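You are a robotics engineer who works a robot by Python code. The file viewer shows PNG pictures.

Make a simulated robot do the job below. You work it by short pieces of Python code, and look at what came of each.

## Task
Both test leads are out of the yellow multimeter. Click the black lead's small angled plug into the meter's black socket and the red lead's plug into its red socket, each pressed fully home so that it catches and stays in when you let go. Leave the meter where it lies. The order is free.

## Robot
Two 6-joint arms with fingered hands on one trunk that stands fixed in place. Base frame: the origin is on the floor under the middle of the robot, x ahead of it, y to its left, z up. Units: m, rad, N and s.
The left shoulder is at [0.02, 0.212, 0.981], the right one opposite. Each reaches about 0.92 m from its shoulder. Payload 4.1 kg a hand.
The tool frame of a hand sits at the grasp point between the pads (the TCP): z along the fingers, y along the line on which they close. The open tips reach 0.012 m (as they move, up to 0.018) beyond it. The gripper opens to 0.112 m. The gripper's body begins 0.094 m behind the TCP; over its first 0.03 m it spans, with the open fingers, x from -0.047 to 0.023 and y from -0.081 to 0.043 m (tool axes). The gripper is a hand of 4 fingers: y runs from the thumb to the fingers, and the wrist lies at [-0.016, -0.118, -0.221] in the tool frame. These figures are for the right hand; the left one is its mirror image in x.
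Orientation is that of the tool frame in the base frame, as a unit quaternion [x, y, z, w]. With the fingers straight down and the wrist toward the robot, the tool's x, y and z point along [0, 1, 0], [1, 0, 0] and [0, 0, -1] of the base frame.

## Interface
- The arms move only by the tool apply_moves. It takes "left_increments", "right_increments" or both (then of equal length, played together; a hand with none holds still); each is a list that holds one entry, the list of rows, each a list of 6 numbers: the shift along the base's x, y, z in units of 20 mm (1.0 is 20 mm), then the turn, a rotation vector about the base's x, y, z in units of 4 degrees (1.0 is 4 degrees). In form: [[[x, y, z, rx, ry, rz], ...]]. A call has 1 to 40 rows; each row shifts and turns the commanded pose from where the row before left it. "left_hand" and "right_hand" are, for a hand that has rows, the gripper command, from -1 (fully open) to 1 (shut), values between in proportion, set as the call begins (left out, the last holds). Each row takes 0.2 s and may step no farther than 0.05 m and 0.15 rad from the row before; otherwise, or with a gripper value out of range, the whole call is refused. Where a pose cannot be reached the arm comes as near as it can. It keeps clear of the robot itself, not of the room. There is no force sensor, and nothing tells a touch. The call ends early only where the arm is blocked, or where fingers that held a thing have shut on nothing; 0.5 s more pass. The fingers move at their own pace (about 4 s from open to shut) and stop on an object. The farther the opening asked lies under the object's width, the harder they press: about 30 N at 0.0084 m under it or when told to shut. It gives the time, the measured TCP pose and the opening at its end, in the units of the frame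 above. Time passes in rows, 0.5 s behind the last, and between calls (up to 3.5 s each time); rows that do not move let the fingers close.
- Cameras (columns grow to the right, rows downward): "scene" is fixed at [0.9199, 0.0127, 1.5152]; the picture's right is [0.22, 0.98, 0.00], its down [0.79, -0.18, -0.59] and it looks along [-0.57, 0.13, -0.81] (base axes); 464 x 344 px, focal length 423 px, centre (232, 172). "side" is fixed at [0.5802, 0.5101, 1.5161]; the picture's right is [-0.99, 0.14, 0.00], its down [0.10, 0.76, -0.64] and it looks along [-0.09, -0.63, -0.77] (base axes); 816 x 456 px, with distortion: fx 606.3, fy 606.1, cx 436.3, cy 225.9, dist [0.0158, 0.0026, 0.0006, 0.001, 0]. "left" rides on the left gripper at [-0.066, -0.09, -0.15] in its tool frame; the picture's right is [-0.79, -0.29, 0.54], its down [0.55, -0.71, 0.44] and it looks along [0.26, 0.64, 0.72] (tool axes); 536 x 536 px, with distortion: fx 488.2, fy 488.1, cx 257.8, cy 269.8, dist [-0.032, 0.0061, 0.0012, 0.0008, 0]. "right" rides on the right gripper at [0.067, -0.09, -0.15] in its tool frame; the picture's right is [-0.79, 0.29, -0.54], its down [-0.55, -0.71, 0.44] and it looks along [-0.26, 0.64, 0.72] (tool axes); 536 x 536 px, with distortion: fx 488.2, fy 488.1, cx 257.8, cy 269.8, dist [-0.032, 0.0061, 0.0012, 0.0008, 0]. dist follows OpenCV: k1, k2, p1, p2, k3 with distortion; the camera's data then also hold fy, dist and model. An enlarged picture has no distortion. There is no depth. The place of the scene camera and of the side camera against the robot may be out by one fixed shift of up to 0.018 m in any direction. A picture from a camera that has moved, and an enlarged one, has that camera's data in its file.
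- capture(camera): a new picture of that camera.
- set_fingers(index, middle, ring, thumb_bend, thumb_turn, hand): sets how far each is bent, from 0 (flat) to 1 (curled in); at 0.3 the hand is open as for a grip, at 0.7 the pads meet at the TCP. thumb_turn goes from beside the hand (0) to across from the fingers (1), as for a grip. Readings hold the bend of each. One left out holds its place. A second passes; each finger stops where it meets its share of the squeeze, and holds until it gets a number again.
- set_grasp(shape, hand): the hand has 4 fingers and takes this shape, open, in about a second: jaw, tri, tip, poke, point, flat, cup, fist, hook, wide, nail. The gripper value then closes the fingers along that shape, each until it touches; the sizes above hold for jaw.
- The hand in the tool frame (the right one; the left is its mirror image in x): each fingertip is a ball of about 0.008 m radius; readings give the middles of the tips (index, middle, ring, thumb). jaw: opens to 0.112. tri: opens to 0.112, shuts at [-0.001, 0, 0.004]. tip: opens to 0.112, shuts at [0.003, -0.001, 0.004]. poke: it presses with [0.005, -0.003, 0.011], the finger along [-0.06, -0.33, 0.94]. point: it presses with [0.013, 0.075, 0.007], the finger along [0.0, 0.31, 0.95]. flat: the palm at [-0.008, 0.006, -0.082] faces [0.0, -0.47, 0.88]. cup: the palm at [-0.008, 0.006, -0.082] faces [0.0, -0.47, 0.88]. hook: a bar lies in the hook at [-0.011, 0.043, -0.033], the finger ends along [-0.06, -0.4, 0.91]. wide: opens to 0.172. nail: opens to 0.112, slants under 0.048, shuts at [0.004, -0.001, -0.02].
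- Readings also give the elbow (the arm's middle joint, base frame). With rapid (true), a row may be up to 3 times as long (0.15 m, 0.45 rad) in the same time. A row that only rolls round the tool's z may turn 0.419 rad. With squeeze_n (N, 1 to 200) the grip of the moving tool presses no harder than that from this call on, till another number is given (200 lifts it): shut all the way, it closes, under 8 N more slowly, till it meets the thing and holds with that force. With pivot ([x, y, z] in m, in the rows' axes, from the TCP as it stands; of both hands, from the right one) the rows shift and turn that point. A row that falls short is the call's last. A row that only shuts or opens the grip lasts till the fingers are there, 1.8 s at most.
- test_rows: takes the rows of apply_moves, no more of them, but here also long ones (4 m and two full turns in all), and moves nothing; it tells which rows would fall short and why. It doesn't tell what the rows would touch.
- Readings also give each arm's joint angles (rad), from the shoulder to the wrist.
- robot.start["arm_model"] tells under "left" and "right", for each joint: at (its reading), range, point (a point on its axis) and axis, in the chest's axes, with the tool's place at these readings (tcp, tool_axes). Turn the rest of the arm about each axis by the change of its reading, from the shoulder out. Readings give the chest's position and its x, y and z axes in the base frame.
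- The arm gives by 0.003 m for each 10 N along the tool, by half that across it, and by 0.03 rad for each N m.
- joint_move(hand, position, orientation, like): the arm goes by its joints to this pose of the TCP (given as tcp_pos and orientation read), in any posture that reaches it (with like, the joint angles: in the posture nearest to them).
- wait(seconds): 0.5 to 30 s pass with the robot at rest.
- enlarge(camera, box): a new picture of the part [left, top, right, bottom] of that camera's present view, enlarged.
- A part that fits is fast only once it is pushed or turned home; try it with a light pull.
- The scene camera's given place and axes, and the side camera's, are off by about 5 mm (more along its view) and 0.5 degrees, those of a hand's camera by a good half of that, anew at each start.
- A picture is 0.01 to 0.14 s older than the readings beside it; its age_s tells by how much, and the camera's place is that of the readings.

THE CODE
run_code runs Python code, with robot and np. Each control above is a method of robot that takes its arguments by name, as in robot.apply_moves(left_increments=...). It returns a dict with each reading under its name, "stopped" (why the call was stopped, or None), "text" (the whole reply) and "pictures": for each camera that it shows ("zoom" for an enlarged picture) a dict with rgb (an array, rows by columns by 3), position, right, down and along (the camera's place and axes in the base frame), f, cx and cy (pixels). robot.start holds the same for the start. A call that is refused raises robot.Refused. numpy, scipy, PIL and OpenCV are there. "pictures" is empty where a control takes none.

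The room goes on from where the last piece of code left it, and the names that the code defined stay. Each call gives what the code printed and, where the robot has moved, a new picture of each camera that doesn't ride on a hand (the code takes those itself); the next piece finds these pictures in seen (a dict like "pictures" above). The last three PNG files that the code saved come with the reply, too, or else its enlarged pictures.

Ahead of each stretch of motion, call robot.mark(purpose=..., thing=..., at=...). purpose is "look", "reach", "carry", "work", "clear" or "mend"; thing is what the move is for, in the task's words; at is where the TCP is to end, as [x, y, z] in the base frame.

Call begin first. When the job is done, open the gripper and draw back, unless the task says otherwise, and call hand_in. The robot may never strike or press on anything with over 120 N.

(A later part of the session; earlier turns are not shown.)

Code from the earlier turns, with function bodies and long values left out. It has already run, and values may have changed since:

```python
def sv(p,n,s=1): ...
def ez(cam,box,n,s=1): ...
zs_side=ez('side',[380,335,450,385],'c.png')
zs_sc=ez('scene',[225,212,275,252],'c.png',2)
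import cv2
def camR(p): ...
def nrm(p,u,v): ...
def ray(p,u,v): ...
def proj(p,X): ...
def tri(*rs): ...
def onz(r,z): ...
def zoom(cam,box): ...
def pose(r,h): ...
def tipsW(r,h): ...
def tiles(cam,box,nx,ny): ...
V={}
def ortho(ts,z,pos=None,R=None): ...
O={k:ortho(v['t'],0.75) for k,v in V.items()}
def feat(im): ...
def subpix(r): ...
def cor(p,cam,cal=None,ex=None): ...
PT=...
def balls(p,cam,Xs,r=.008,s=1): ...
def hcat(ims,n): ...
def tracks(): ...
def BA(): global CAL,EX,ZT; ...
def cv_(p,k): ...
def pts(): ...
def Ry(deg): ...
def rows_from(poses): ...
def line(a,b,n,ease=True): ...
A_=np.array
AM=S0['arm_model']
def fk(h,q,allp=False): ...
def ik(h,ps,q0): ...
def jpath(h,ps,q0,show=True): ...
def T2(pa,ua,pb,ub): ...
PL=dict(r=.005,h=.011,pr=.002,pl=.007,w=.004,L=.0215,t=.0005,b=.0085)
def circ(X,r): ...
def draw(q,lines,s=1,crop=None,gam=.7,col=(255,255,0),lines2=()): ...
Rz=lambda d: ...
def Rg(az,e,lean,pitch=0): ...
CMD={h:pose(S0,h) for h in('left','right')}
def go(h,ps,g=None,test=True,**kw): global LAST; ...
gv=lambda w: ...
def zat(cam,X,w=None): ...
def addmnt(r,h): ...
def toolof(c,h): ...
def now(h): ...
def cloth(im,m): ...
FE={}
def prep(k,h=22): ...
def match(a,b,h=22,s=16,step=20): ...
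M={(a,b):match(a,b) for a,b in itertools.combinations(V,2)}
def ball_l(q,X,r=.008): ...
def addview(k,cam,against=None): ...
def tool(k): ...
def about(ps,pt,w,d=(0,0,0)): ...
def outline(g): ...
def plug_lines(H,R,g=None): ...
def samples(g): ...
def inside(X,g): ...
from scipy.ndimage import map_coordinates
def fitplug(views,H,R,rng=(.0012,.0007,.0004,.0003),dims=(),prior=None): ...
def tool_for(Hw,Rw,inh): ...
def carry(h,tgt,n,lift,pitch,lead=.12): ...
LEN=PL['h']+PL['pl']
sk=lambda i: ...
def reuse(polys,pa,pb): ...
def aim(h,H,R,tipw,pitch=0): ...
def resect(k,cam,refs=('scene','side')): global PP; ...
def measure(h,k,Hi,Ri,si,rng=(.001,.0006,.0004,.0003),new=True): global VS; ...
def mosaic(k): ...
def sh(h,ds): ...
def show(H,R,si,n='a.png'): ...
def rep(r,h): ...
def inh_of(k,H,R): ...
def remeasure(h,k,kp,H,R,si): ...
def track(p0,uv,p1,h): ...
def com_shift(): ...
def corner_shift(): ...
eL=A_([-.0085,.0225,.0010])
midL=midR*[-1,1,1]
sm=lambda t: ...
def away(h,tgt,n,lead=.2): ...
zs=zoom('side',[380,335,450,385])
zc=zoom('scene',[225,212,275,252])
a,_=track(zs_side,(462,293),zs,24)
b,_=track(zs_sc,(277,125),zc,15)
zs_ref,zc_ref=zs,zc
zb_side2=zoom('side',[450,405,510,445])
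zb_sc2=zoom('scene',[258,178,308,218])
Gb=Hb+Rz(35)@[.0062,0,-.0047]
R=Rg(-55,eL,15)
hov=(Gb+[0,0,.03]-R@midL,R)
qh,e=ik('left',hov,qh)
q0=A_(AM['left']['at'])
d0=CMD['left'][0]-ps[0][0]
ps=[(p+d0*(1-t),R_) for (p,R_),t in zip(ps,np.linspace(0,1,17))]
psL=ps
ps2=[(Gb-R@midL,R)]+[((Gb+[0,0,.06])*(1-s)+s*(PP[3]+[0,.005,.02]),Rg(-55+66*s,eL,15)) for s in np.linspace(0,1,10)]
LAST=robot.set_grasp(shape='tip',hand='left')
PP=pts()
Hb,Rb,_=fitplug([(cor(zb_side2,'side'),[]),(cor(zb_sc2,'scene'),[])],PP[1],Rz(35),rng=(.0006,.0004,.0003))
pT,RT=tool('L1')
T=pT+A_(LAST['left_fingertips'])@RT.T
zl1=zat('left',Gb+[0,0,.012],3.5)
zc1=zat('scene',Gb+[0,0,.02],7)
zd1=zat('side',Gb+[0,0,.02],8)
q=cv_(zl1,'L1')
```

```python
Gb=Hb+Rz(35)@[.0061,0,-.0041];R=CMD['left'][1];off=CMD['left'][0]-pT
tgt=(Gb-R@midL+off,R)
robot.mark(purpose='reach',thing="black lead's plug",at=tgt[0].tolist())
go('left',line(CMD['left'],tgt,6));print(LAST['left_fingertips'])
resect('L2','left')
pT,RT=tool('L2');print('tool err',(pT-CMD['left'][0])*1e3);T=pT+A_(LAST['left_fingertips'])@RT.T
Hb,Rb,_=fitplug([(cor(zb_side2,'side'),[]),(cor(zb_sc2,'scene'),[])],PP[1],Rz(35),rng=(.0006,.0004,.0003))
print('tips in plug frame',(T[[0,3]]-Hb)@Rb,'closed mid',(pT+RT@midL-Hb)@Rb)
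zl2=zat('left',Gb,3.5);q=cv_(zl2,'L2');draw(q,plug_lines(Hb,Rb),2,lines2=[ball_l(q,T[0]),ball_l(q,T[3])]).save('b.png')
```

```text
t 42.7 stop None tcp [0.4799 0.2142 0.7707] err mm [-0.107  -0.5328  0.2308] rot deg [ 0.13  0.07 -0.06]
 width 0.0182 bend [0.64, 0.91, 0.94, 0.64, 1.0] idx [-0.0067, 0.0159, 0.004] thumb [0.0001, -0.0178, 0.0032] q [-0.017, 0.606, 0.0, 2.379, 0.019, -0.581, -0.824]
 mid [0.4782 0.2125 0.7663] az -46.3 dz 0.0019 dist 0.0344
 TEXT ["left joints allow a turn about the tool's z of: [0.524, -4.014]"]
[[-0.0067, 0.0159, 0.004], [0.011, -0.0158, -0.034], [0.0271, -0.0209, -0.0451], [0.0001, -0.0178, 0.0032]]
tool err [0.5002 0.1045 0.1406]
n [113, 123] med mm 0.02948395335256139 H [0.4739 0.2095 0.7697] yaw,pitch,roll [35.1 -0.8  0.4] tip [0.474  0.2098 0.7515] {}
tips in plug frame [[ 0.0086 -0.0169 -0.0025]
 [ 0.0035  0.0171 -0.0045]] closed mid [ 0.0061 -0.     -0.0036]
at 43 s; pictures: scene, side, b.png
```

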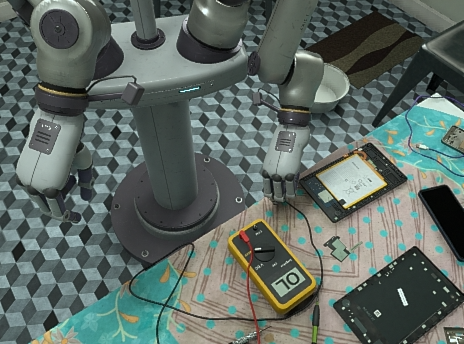

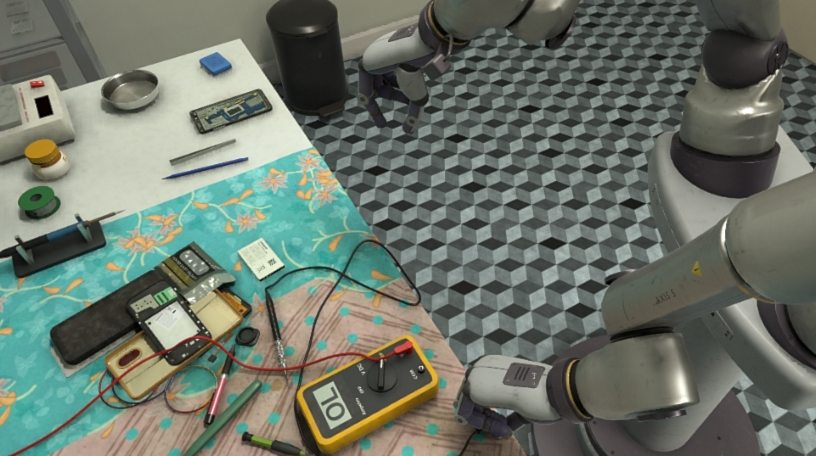

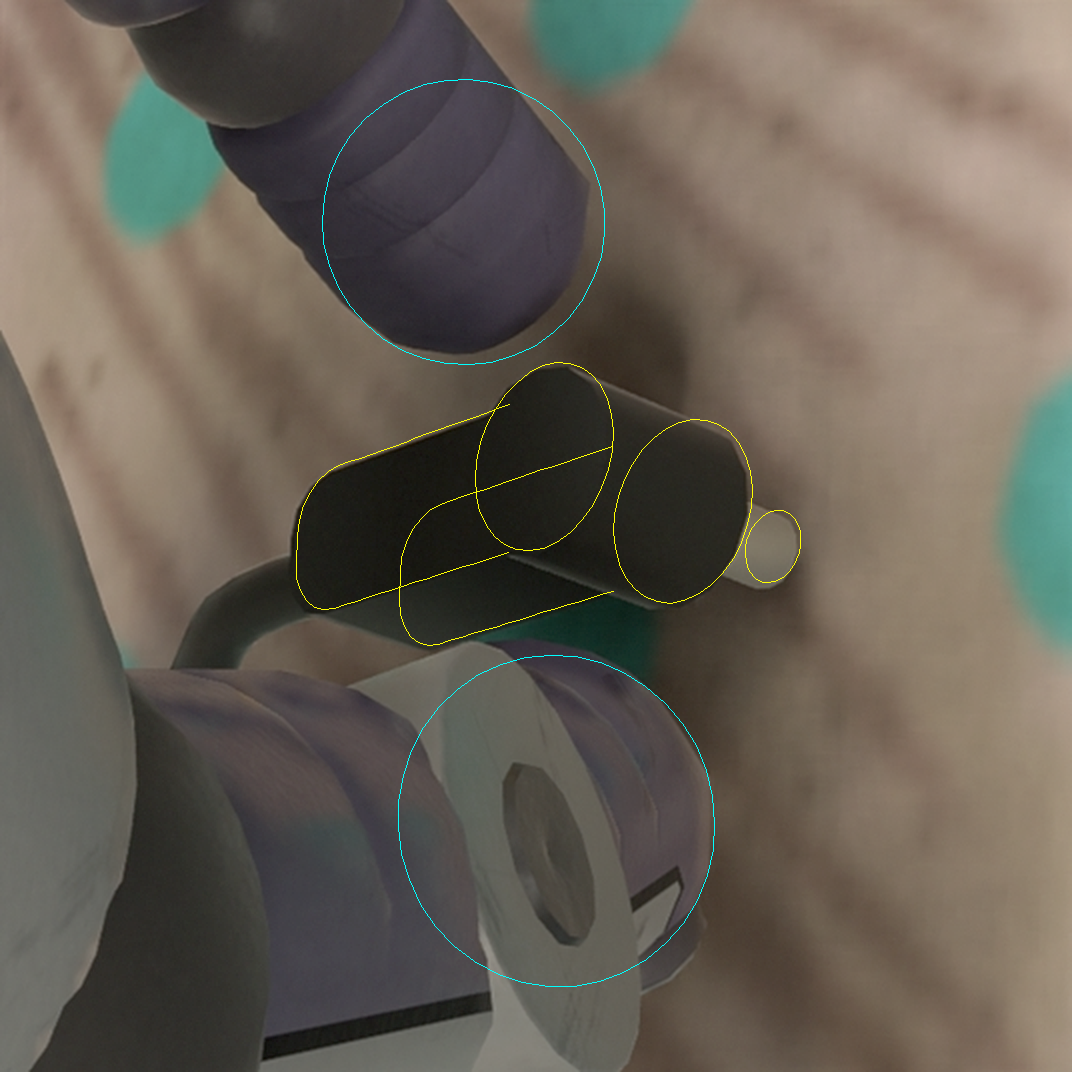

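```python
go('left',sh('left',[[0,0,-.6]]*6),1,test=False,squeeze_n=30);print(LAST['left_fingertips'])
```

```text
t 44.9 stop None tcp [0.48   0.2142 0.7702] err mm [-0.007  -0.5328  0.3308] rot deg [ 0.06 -0.08  0.03]
 width 0.0028 bend [0.71, 0.92, 1.0, 0.68, 1.0] idx [-0.0067, 0.0045, 0.0036] thumb [0.0022, -0.0101, 0.0031] q [-0.017, 0.607, 0.0, 2.379, 0.019, -0.585, -0.824]
 mid [0.4773 0.2144 0.7661] az -65.5 dz -0.0006 dist 0.0171
 TEXT ["left joints allow a turn about the tool's z of: [0.524, -4.014]"]
[[-0.0067, 0.0045, 0.0036], [0.0105, -0.0135, -0.039], [0.0277, -0.0239, -0.0624], [0.0022, -0.0101, 0.0031]]
at 45 s; pictures: scene, side
```

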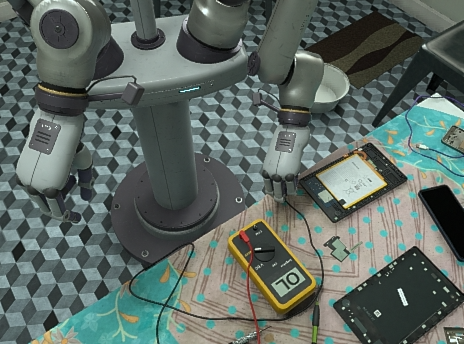

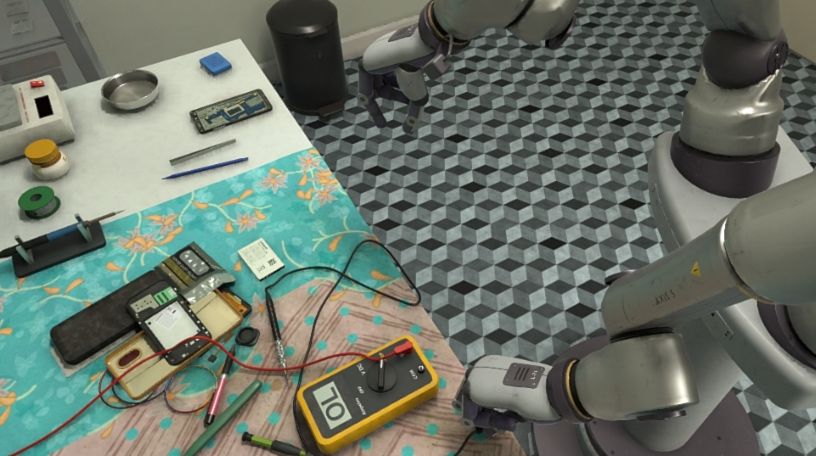

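```python
resect('L3','left')
Hb,Rb,_=fitplug([(cor(zb_side2,'side'),[]),(cor(zb_sc2,'scene'),[])],PP[1],Rz(35),rng=(.0006,.0004,.0003))
zl3=zat('left',Gb,3.5);zc3=zat('scene',Gb,9);zd3=zat('side',Gb,10)
draw(cv_(zl3,'L3'),plug_lines(Hb,Rb),2,gam=.55).save('a.png')
hcat([draw(cor(zc3,'scene'),plug_lines(Hb,Rb),2),draw(cor(zd3,'side'),plug_lines(Hb,Rb),1)],'b.png')
```

```text
n [113, 123] med mm 0.036002386519933725 H [0.4738 0.2094 0.7697] yaw,pitch,roll [35.1 -0.8  0.4] tip [0.474  0.2096 0.7516] {}
at 45 s; pictures: a.png, b.png
```

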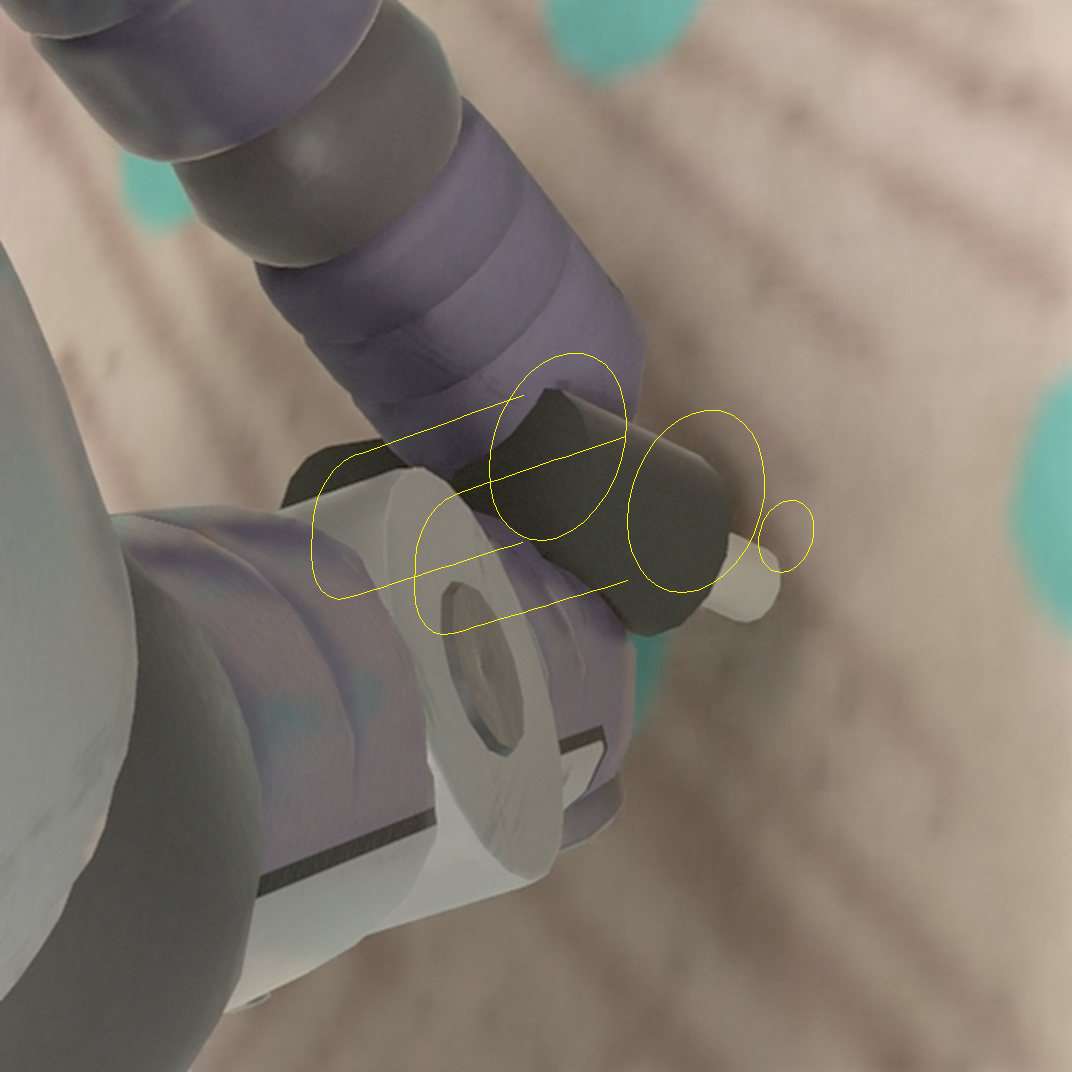

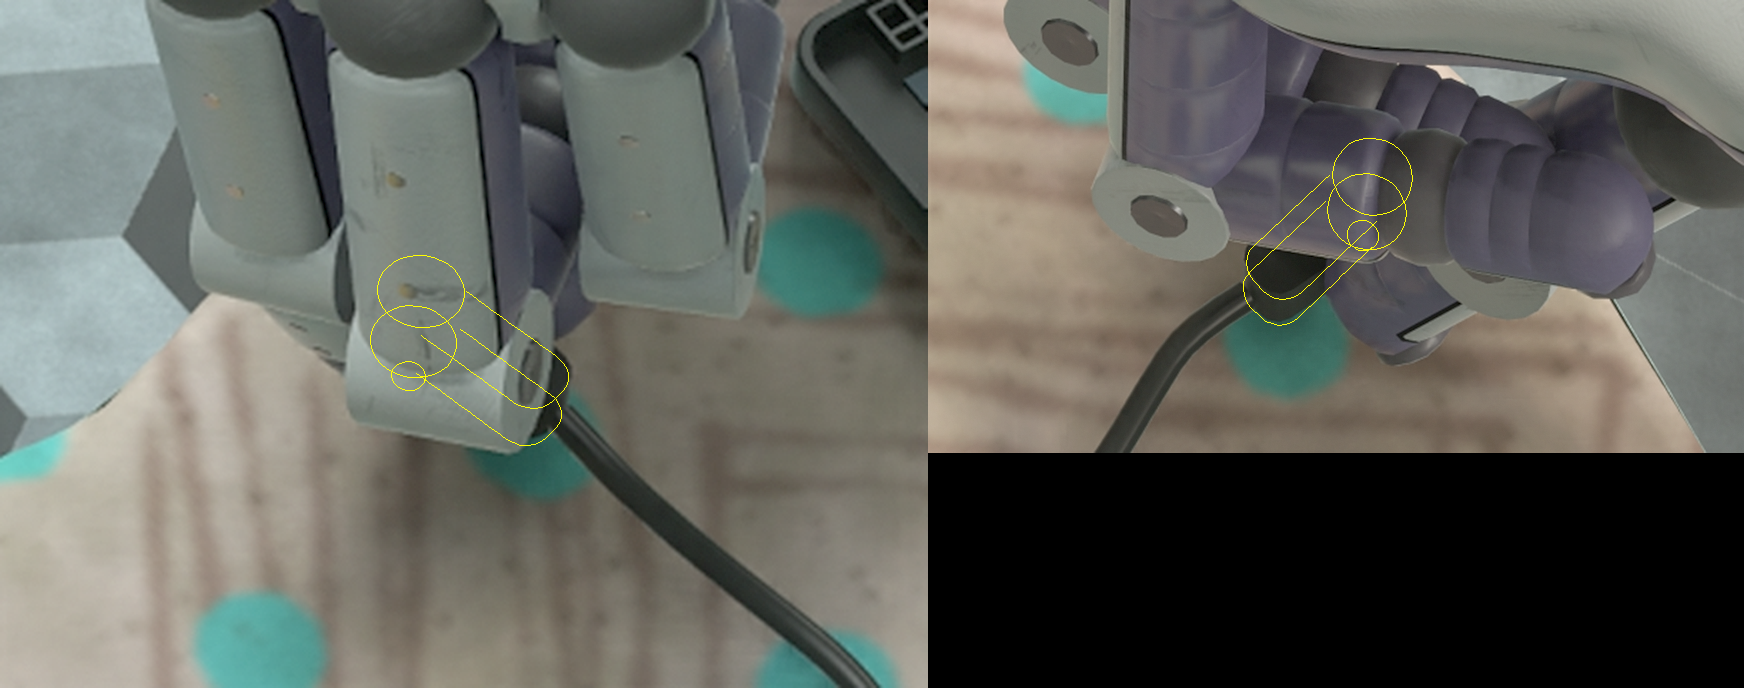

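```python
ocl=[A_([[250,260],[385,440],[415,468],[452,478],[500,440],[545,386],[565,385],[638,415],[650,340],[470,90]])/2,A_([[100,510],[280,506],[412,464],[470,505],[520,525],[580,575],[628,630],[640,700],[600,900],[100,1000]])/2]
ocd=[A_([[1090,100],[1090,230],[1230,242],[1325,258],[1330,300],[1400,370],[1660,300],[1660,50]])-[928,0],A_([[1245,280],[1262,305],[1190,360],[1170,330]])-[928,0]]
occ=[A_([[180,100],[190,290],[345,425],[520,455],[550,380],[555,340],[750,320],[750,100]])/2,A_([[570,400],[552,422],[620,500],[645,480]])/2]
VS=[(cv_(zl3,'L3'),ocl),(cor(zd3,'side'),ocd),(cor(zc3,'scene'),occ)]
Hi=Hb+Rz(35)@[.0005,.0027,0];Ri=Rz(23)
HL,RL,_=fitplug(VS,Hi,Ri,rng=(.0015,.001,.0006,.0004,.0003),prior=(Hi,Ri,A_([.002,.002,.0007]),.08))
show(HL,RL,1)
pT,RT=tool('L3');INL=(RT.T@(HL-pT),RT.T@RL);print((pT+A_(LAST['left_fingertips'])[[0,3]]@RT.T-HL)@RL)
tgt=tool_for(PP[3]+[0,0,LEN+.008]+CMD['left'][0]-pT,Rz(95),INL)
ps=carry('left',tgt,20,.014,lambda s:0,lead=.15)
jpath('left',ps[::2],LAST['left_joint angles'])
rw=A_(rows_from(ps));print(np.linalg.norm(rw[:,3:],axis=1).max()*np.radians(4))
```

```text
n [44, 27, 10] med mm 0.0341703240385795 H [0.473  0.2116 0.7719] yaw,pitch,roll [25.9 -0.4  3.1] tip [0.4727 0.2125 0.7537] {}
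tip offset mm [ -1.1134   3.1423 -15.7017] shoulder [-0.9892  2.7586 -8.2671]
[[ 0.0057 -0.0085 -0.0054]
 [ 0.0062  0.0086 -0.0057]]
[0.48   0.2147 0.7699] -35 [-0.01  0.61  2.38  0.01 -0.59 -0.82] 0.0 
[0.48   0.2147 0.7788] -35 [-0.02  0.59  2.38  0.03 -0.56 -0.82] 0.0 
[0.4807 0.2141 0.7988] -33 [-0.06  0.53  2.36  0.15 -0.51 -0.87] 0.0 
[0.4857 0.2093 0.8199] -26 [-0.13  0.5   2.3   0.43 -0.48 -1.  ] 0.0 
[0.4945 0.2009 0.8318] -17 [-0.2   0.51  2.22  0.77 -0.52 -1.16] 0.0 
[0.5056 0.1903 0.8322] -6 [-0.26  0.57  2.13  1.03 -0.62 -1.23] 0.0 
[0.5178 0.1788 0.8322] 5 [-0.31  0.64  2.02  1.26 -0.75 -1.26] 0.0 
[0.5296 0.1675 0.83  ] 16 [-0.35  0.71  1.89  1.44 -0.87 -1.27] 0.0 
[0.5397 0.1579 0.8252] 25 [-0.37  0.79  1.77  1.57 -0.97 -1.26] 0.0 
[0.5468 0.1511 0.8204] 31 [-0.38  0.84  1.68  1.65 -1.04 -1.26] 0.0 
[0.5495 0.1486 0.8182] 34 [-0.38  0.86  1.64  1.68 -1.07 -1.25] 0.0 
0.09902500350356074
at 45 s; pictures: none, as the robot has not moved
```

View /workdir/runs/start0/a.png

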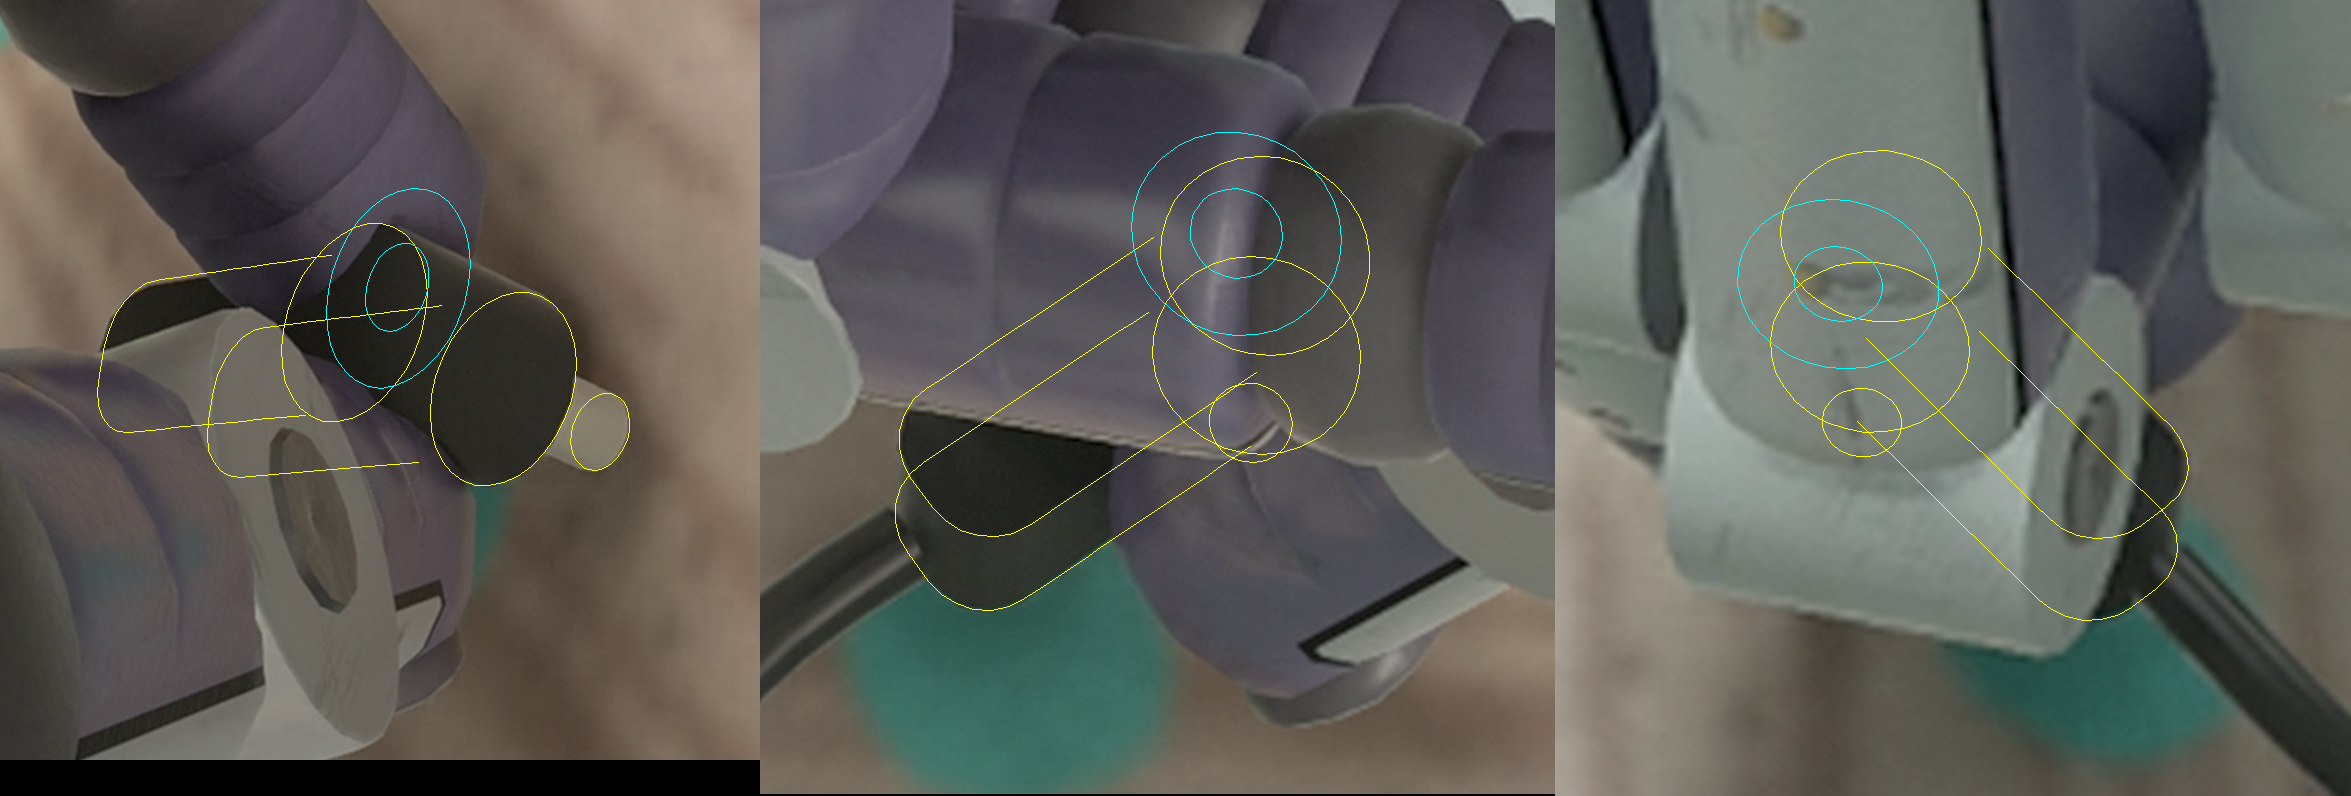

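```python
tgt=tool_for(PP[3]+[0,0,LEN+.0055]+CMD['left'][0]-pT,Rz(95),INL)
ps=carry('left',tgt,18,.016,lambda s:0,lead=.15)
robot.mark(purpose='carry',thing="black lead's plug to the black socket",at=tgt[0].tolist())
go('left',ps);print(LAST['left_fingertips'])
```

```text
t 49.0 stop None tcp [0.5492 0.1485 0.817 ] err mm [-0.272  -0.1149  1.263 ] rot deg [ 0.1  -0.24 -0.09]
 width 0.0022 bend [0.71, 0.99, 1.0, 0.68, 1.0] idx [-0.0054, 0.0056, 0.0038] thumb [0.001, -0.0096, 0.002] q [-0.382, 0.864, 0.0, 1.649, 1.676, -1.07, -1.248]
 mid [0.5489 0.1464 0.8134] az 12.8 dz -0.0003 dist 0.0166
 TEXT ["left joints allow a turn about the tool's z of: [0.873, -1.745]"]
[[-0.0054, 0.0056, 0.0038], [0.0114, -0.0186, -0.0502], [0.0276, -0.0237, -0.0634], [0.001, -0.0096, 0.002]]
at 49 s; pictures: scene, side
```

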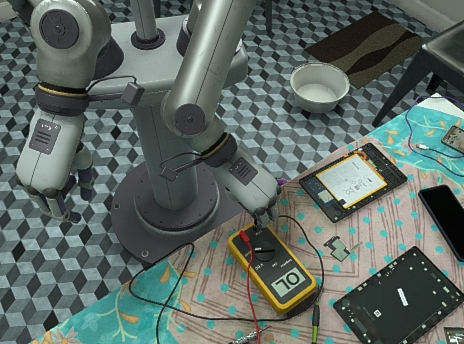

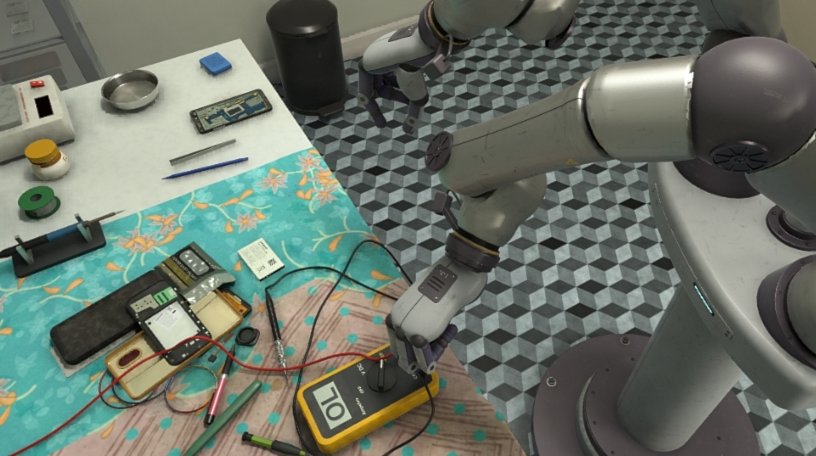

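```python
def carried(k,kp,H,R,h):
    c=cv_(V[kp]['t'][0],kp);rel=((H-c['position'])@camR(c),camR(c).T@R)
    resect(k,h);c=cv_(V[k]['t'][0],k);return c['position']+camR(c)@rel[0],camR(c)@rel[1]
Hi,Ri=carried('L4','L3',HL,RL,'left');print(Hi,(Hi-Ri[:,2]*LEN-PP[3])*1e3)
zl4=zat('left',Hi+Ri@[.006,0,-.012],3.5);zc4b=zat('scene',Hi-[0,0,.012],9);zd4=zat('side',Hi-[0,0,.012],10)
draw(cv_(zl4,'L4'),plug_lines(Hi,Ri),2,gam=.55,lines2=sk(3)).save('a.png')
hcat([draw(cor(zc4b,'scene'),plug_lines(Hi,Ri),2,lines2=sk(3)),draw(cor(zd4,'side'),plug_lines(Hi,Ri),1,lines2=sk(3))],'b.png')
```

```text
[0.5498 0.1408 0.8179] [-0.3281  1.241   6.4075]
at 49 s; pictures: a.png, b.png
```

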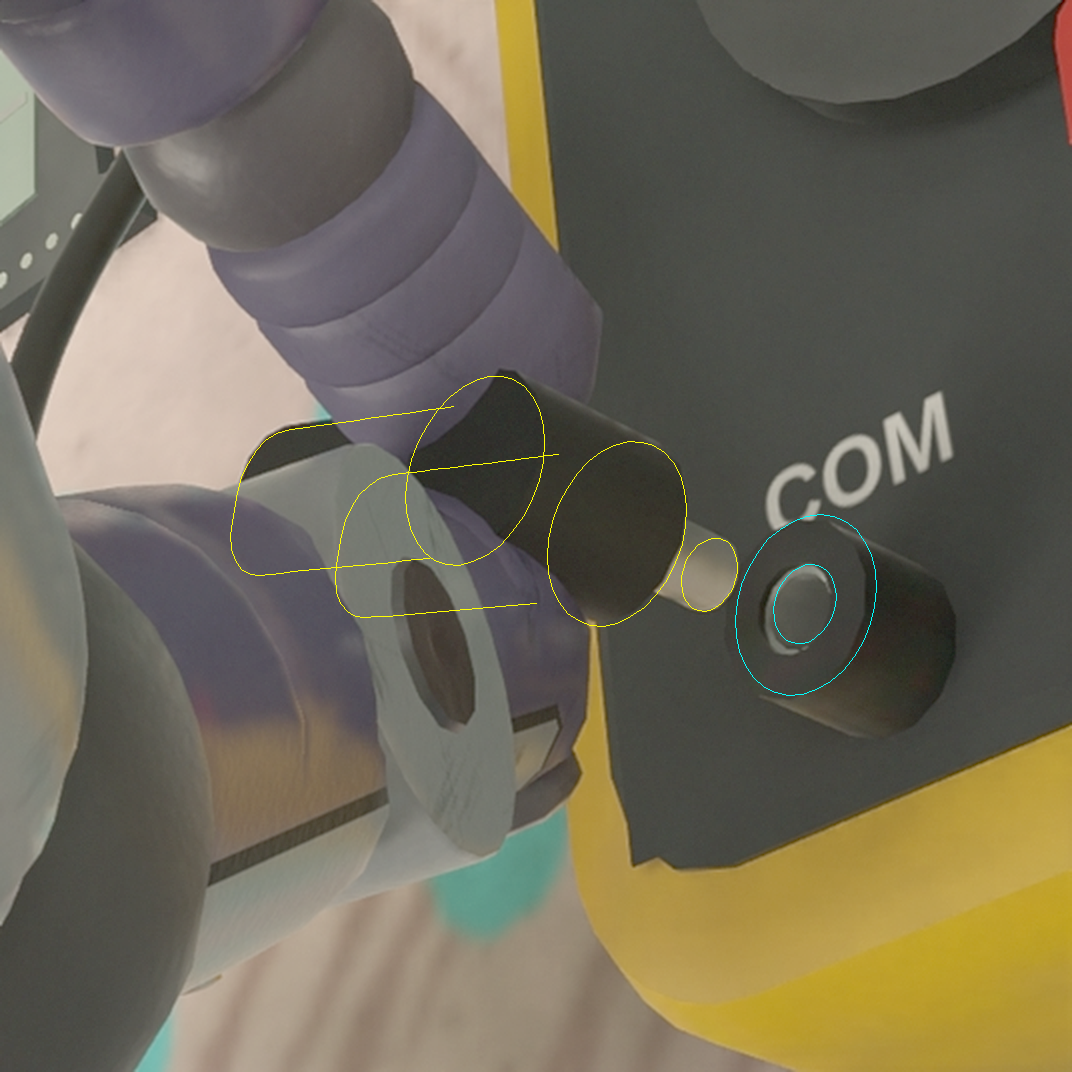

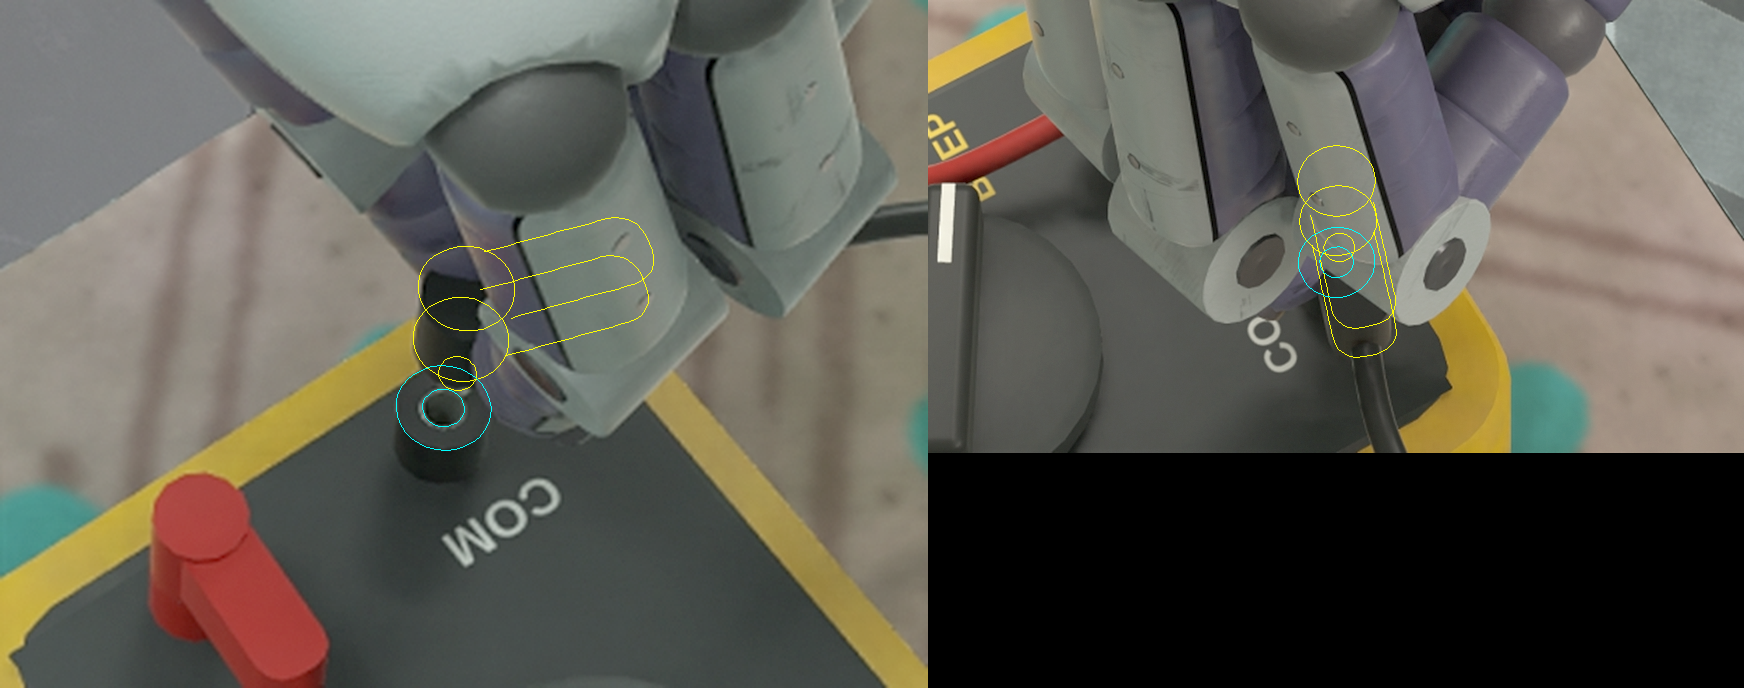

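```python
def ringfit(q,X,rads=((.005,),),rng=(.0009,.0005,.0003)):
    im=cv2.GaussianBlur((np.asarray(q['rgb']).astype('f4')/255)**.6*255,(0,0),1.2).mean(2);sc=q['f']/np.linalg.norm(X-q['position'])
    best=None;a=proj(q,circ(X,.00235));b=proj(q,circ(X,.0029));c=proj(q,circ(X,.0018))
    for du in np.arange(-.0012*sc,.0012*sc,.25):
        for dv in np.arange(-.0012*sc,.0012*sc,.25):
            v=[map_coordinates(im,[u[:,1]+dv-.5,u[:,0]+du-.5],order=1) for u in(a,b,c)]
            s=np.clip(v[0]-v[1],-15,15).sum()+np.clip(v[0]-v[2],-15,15).sum()
            if best is None or s>best[0]:best=(s,du,dv)
    return proj(q,X)+best[1:]
q=cv_(zl4,'L4');uv=ringfit(q,PP[3]);print(uv*2,proj(q,PP[3])*2,{a:len(M[a,'L4'][2]) for a in('scene','side')})
PT[3].append(('L4',zl4,*uv));M['L0','L4']=match('L0','L4')
import io,contextlib
with contextlib.redirect_stdout(io.StringIO()):BA();PP=pts()
ocl4=[P+[0,-3] for P in reuse(ocl,zl3,zl4)]
occ4b=[A_([[360,200],[412,278],[440,272],[478,282],[488,330],[472,365],[478,420],[620,440],[760,300],[700,100]])/2]
ocd4=[A_([[1100,50],[1100,230],[1230,325],[1312,300],[1322,262],[1398,322],[1440,325],[1560,100]])-[928,0],A_([[1352,340],[1385,338],[1410,450],[1370,450]])-[928,0]]
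VS=[(cv_(zl4,'L4'),ocl4),(cor(zc4b,'scene'),occ4b),(cor(zd4,'side'),ocd4)]
H4b,R4b,_=fitplug(VS,Hi,Ri,rng=(.0009,.0006,.0004,.0003))
def show(H,R,si,n='a.png'):
    cc=(H+R@[.004,0,-.011],.02)
    hcat([draw(q,plug_lines(H,R),270/(.02*q['f']/np.linalg.norm(H-q['position'])),cc,gam=.55,lines2=sk(si)) for (q,_) in VS],n)
    print('tip offset mm',(H-R[:,2]*LEN-PP[si])*1e3,'shoulder',(H-R[:,2]*PL['h']-PP[si])*1e3)
show(H4b,R4b,3)
```

```text
[800.824  610.3931] [804.7871 603.8562] {'scene': 2, 'side': 2}
n [44, 24, 17] med mm 0.041269849797090766 H [0.5508 0.1407 0.8177] yaw,pitch,roll [95.2  0.6  1.5] tip [0.5503 0.1405 0.7995] {}
tip offset mm [0.1003 1.0042 6.2975] shoulder [ 0.2888  1.0977 13.74  ]
at 49 s; pictures: a.png
```

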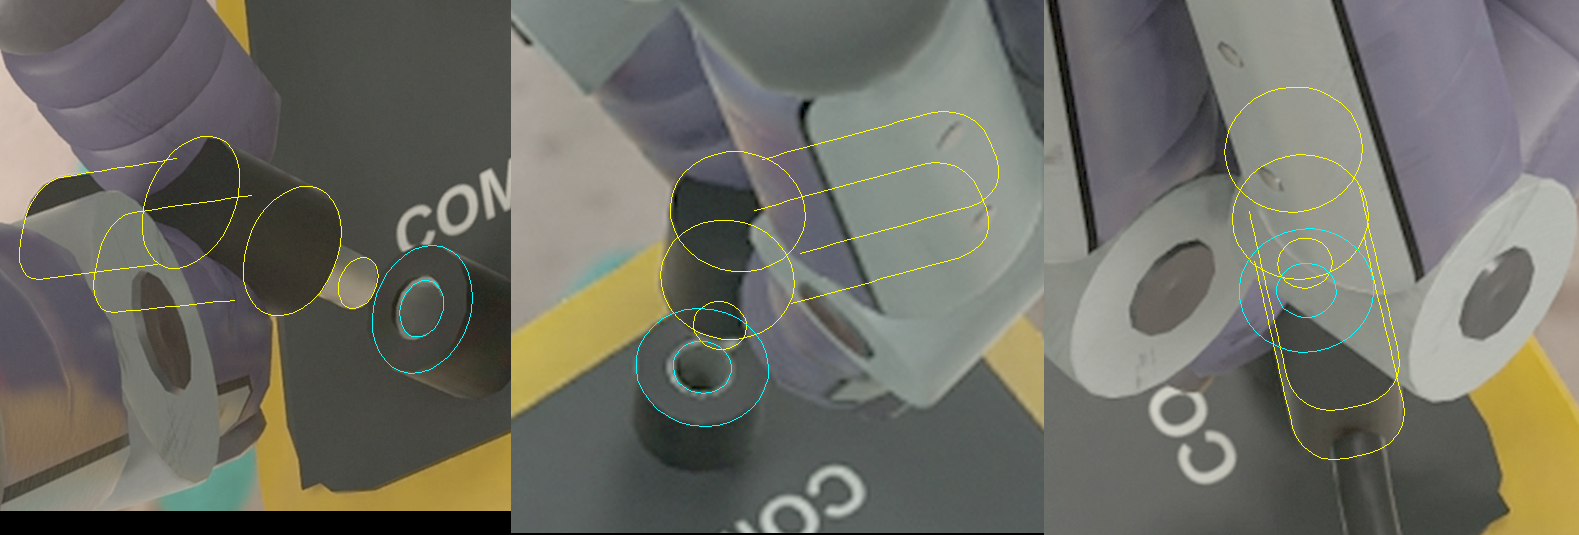

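```python
pT,RT=tool('L4');offL=CMD['left'][0]-pT
tgt,exp=aim('left',H4b+offL,R4b,PP[3]+[0,0,.001]+offL,-1.2);exp=(exp[0]-offL,exp[1])
cmd4=CMD['left'];cam4=cv_(zl4,'L4');Hc4=H4b.copy()
COM=onz(ray(cam4,870/2,450/2),T2(zs_ref,(393.4,355.8),zc_ref,(306.2,179.5))[0][2])
robot.mark(purpose='carry',thing="black lead's plug to the black socket",at=tgt[0].tolist())
go('left',line(CMD['left'],tgt,3),test=False);print(LAST['left_fingertips'])
```

```text
t 50.0 stop None tcp [0.5485 0.1454 0.8126] err mm [-0.4597 -1.6212  1.9239] rot deg [0.22 0.01 0.06]
 width 0.0022 bend [0.71, 1.0, 1.0, 0.68, 1.0] idx [-0.0054, 0.0056, 0.0038] thumb [0.0021, -0.0087, 0.0018] q [-0.398, 0.894, 0.0, 1.651, 1.642, -1.107, -1.203]
 mid [0.5483 0.1441 0.8093] az 8.6 dz -0.0005 dist 0.0163
 TEXT ["left joints allow a turn about the tool's z of: [1.047, -1.745]"]
[[-0.0054, 0.0056, 0.0038], [0.0107, -0.0188, -0.053], [0.0276, -0.0237, -0.0634], [0.0021, -0.0087, 0.0018]]
at 50 s; pictures: scene, side
```

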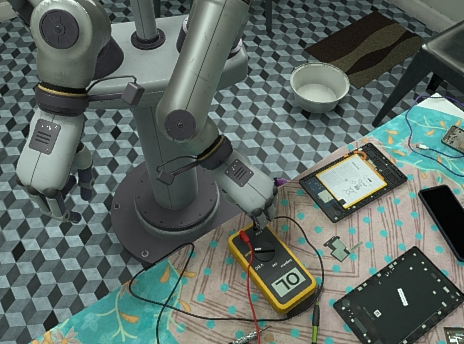

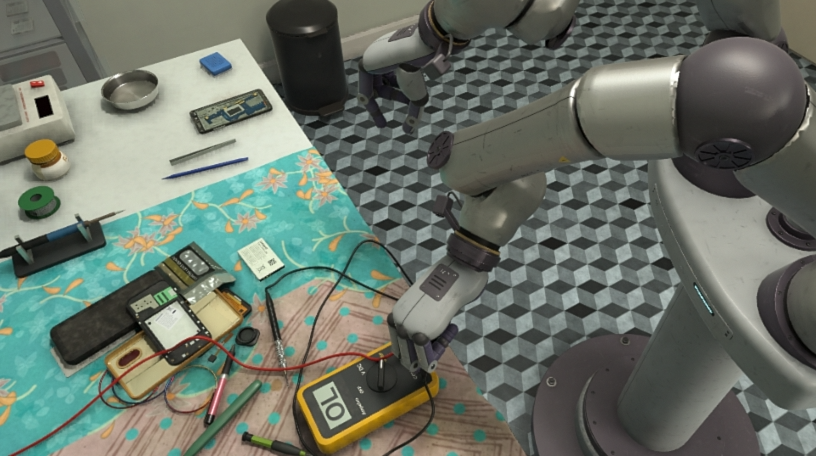

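```python
relL=((H4b-cam4['position'])@camR(cam4),camR(cam4).T@R4b)
def measL(guess=None,rng=(.001,.0007,.0004,.0003),extra=()):
    global VS,relL,camN
    c=robot.capture(camera='left')['pictures']['left'];cc=cv_(c,'L4')
    Hg,Rg_=cc['position']+camR(cc)@relL[0],camR(cc)@relL[1]
    p=zat('left',Hg+Rg_@[.006,0,-.012],3.5);q=cv_(p,'L4')
    uv,s=track(zl4,(445,219),p,24);X=onz(ray(cam4,445.5,219.5),COM[2])
    o,d=ray(q,*(uv+.5));e=(X-o)-d*((X-o)@d);q['position']=q['position']+e;camN=q
    dT=(q['position']+camR(q)@((pT-cam4['position'])@camR(cam4))-pT)
    print('pin',(e*1e3).round(2),round(s,2),'lag vs command mm',(dT-(CMD['left'][0]-cmd4[0]))*1e3)
    Hg,Rg_=(q['position']+camR(q)@relL[0],camR(q)@relL[1]) if guess is None else guess
    VS=[(q,reuse(ocl4,zl4,p))]
    for cam,p0,polys,z in(('scene',zc4b,occ4b,9),('side',zd4,ocd4,10)):
        p=zat(cam,Hg-[0,0,.012],z);qq=cor(p,cam);s2=proj(qq,Hg)-proj(qq,Hc4);VS.append((qq,[P+s2 for P in reuse(polys,p0,p)]))
    if (Hg-Rg_[:,2]*LEN-PP[3])[2]<-.0003:
        pl=PL['pl'];PL['pl']=-.005
        try:H,R,_=fitplug(VS,Hg,Rg_,rng=rng)
        finally:PL['pl']=pl
    else:H,R,_=fitplug(VS,Hg,Rg_,rng=rng)
    relL=((H-q['position'])@camR(q),camR(q).T@R)
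    show(H,R,3);hcat([draw(VS[0][0],[],1.3,gam=.55),draw(VS[1][0],[],2,gam=.55)],'b.png');return H,R
H5b,R5b=measL()
```

```text
pin [1.42 0.16 0.7 ] 0.97 lag vs command mm [ 0.2155  0.3344 -0.5929]
n [41, 27, 19] med mm 0.06320157152947925 H [0.5505 0.1391 0.8122] yaw,pitch,roll [95.6 -1.   0.3] tip [0.5504 0.1395 0.794 ] {}
tip offset mm [ 0.1259 -0.0496  0.7695] shoulder [ 0.1782 -0.1806  8.2137]
at 50 s; pictures: a.png, b.png
```

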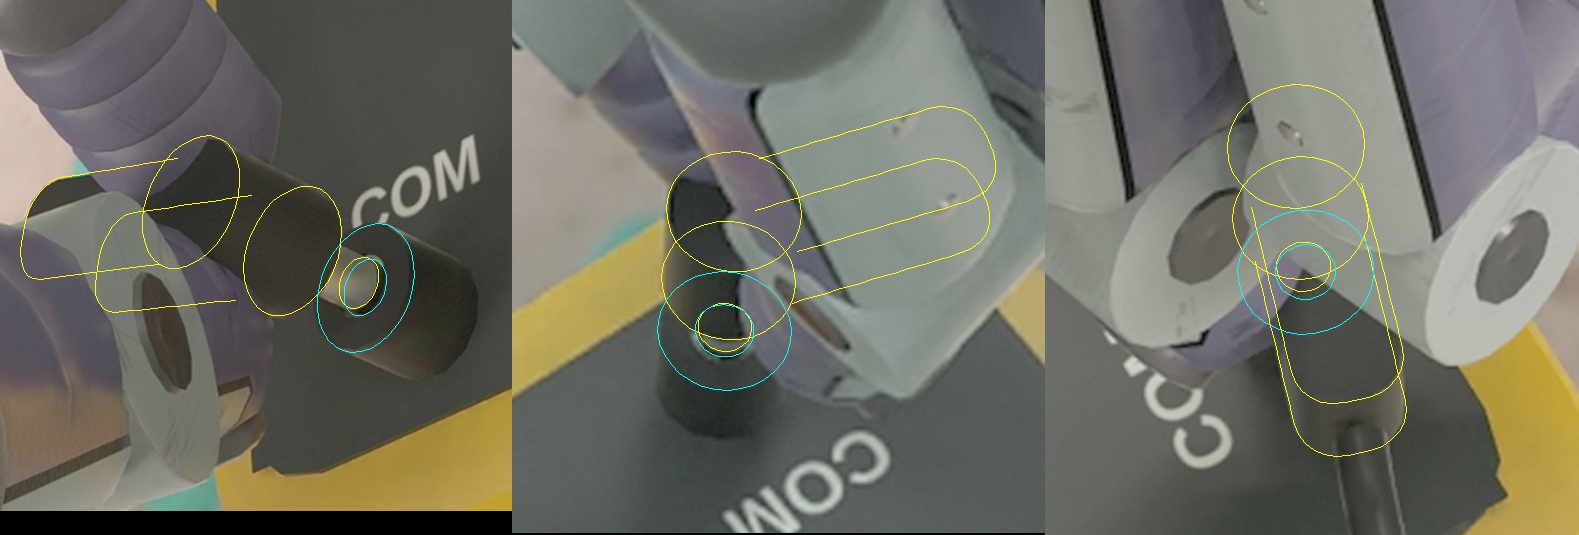

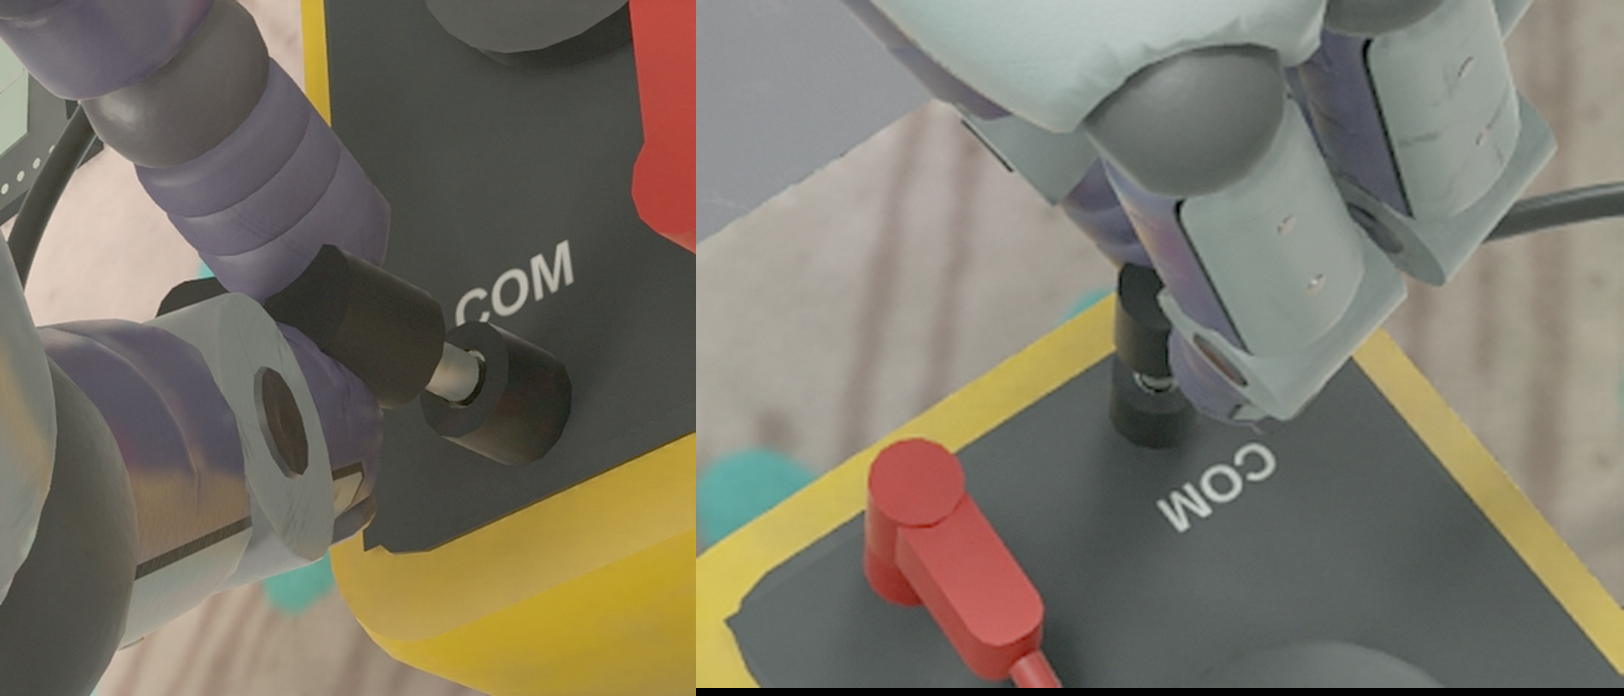

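```python
axb,ayb=Rz(95.5)[:,0],Rz(95.5)[:,1];base=CMD['left'];piv=PP[3]+offL+[0,0,.001]
ps=[base]+[about(base,piv,a*ayb,A_([-.1,0,-z])*1e-3) for z,a in((1.2,0),(3,0),(5,-.6),(7,-1.5),(9,-2.5),(11,-3.4),(13,-4))]
robot.mark(purpose='work',thing="black lead's plug home in the black socket",at=ps[-1][0].tolist())
go('left',ps);print(LAST['left_fingertips'])
```

```text
t 51.8 stop None tcp [0.5488 0.1464 0.8021] err mm [-0.1801  0.6297  3.9484] rot deg [-0.06 -0.11  0.23]
 width 0.0022 bend [0.71, 1.0, 1.0, 0.68, 1.0] idx [-0.0054, 0.0056, 0.0038] thumb [0.0021, -0.0087, 0.0018] q [-0.412, 0.946, 0.0, 1.621, 1.627, -1.164, -1.206]
 mid [0.5486 0.1453 0.7987] az 8.9 dz -0.0004 dist 0.0163
 TEXT ["left joints allow a turn about the tool's z of: [1.047, -1.571]"]
[[-0.0054, 0.0056, 0.0038], [0.0108, -0.0196, -0.0532], [0.0276, -0.0237, -0.0634], [0.0021, -0.0087, 0.0018]]
at 52 s; pictures: scene, side
```

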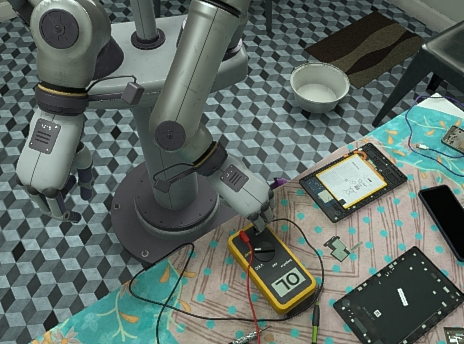

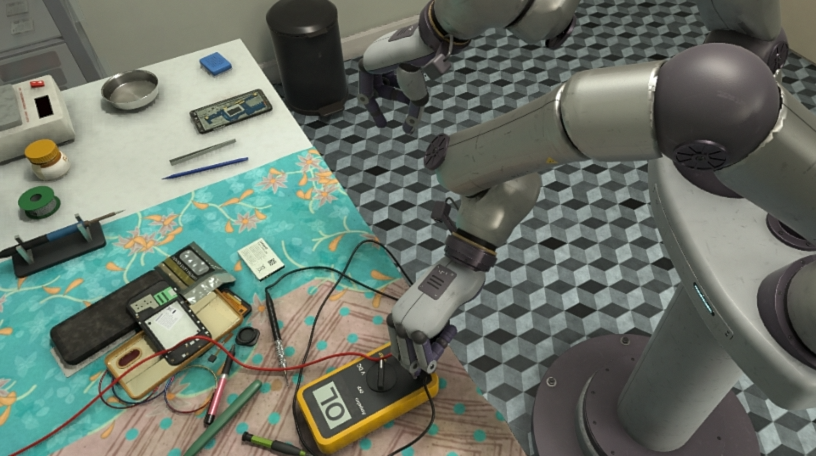

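```python
H6b,R6b=measL(rng=(.0016,.0012,.0008,.0005,.0003))
```

```text
pin [ 0.03 -0.42 -0.5 ] 0.86 lag vs command mm [-0.0499  0.6269  3.945 ]
n [24, 6, 20] med mm 0.06757522385854985 H [0.5504 0.1394 0.8043] yaw,pitch,roll [93.9  0.9  0.9] tip [0.5503 0.1393 0.7986] {}
tip offset mm [-0.1166 -0.3726 -7.0378] shoulder [-0.0096 -0.2503  0.4059]
at 52 s; pictures: a.png, b.png
```

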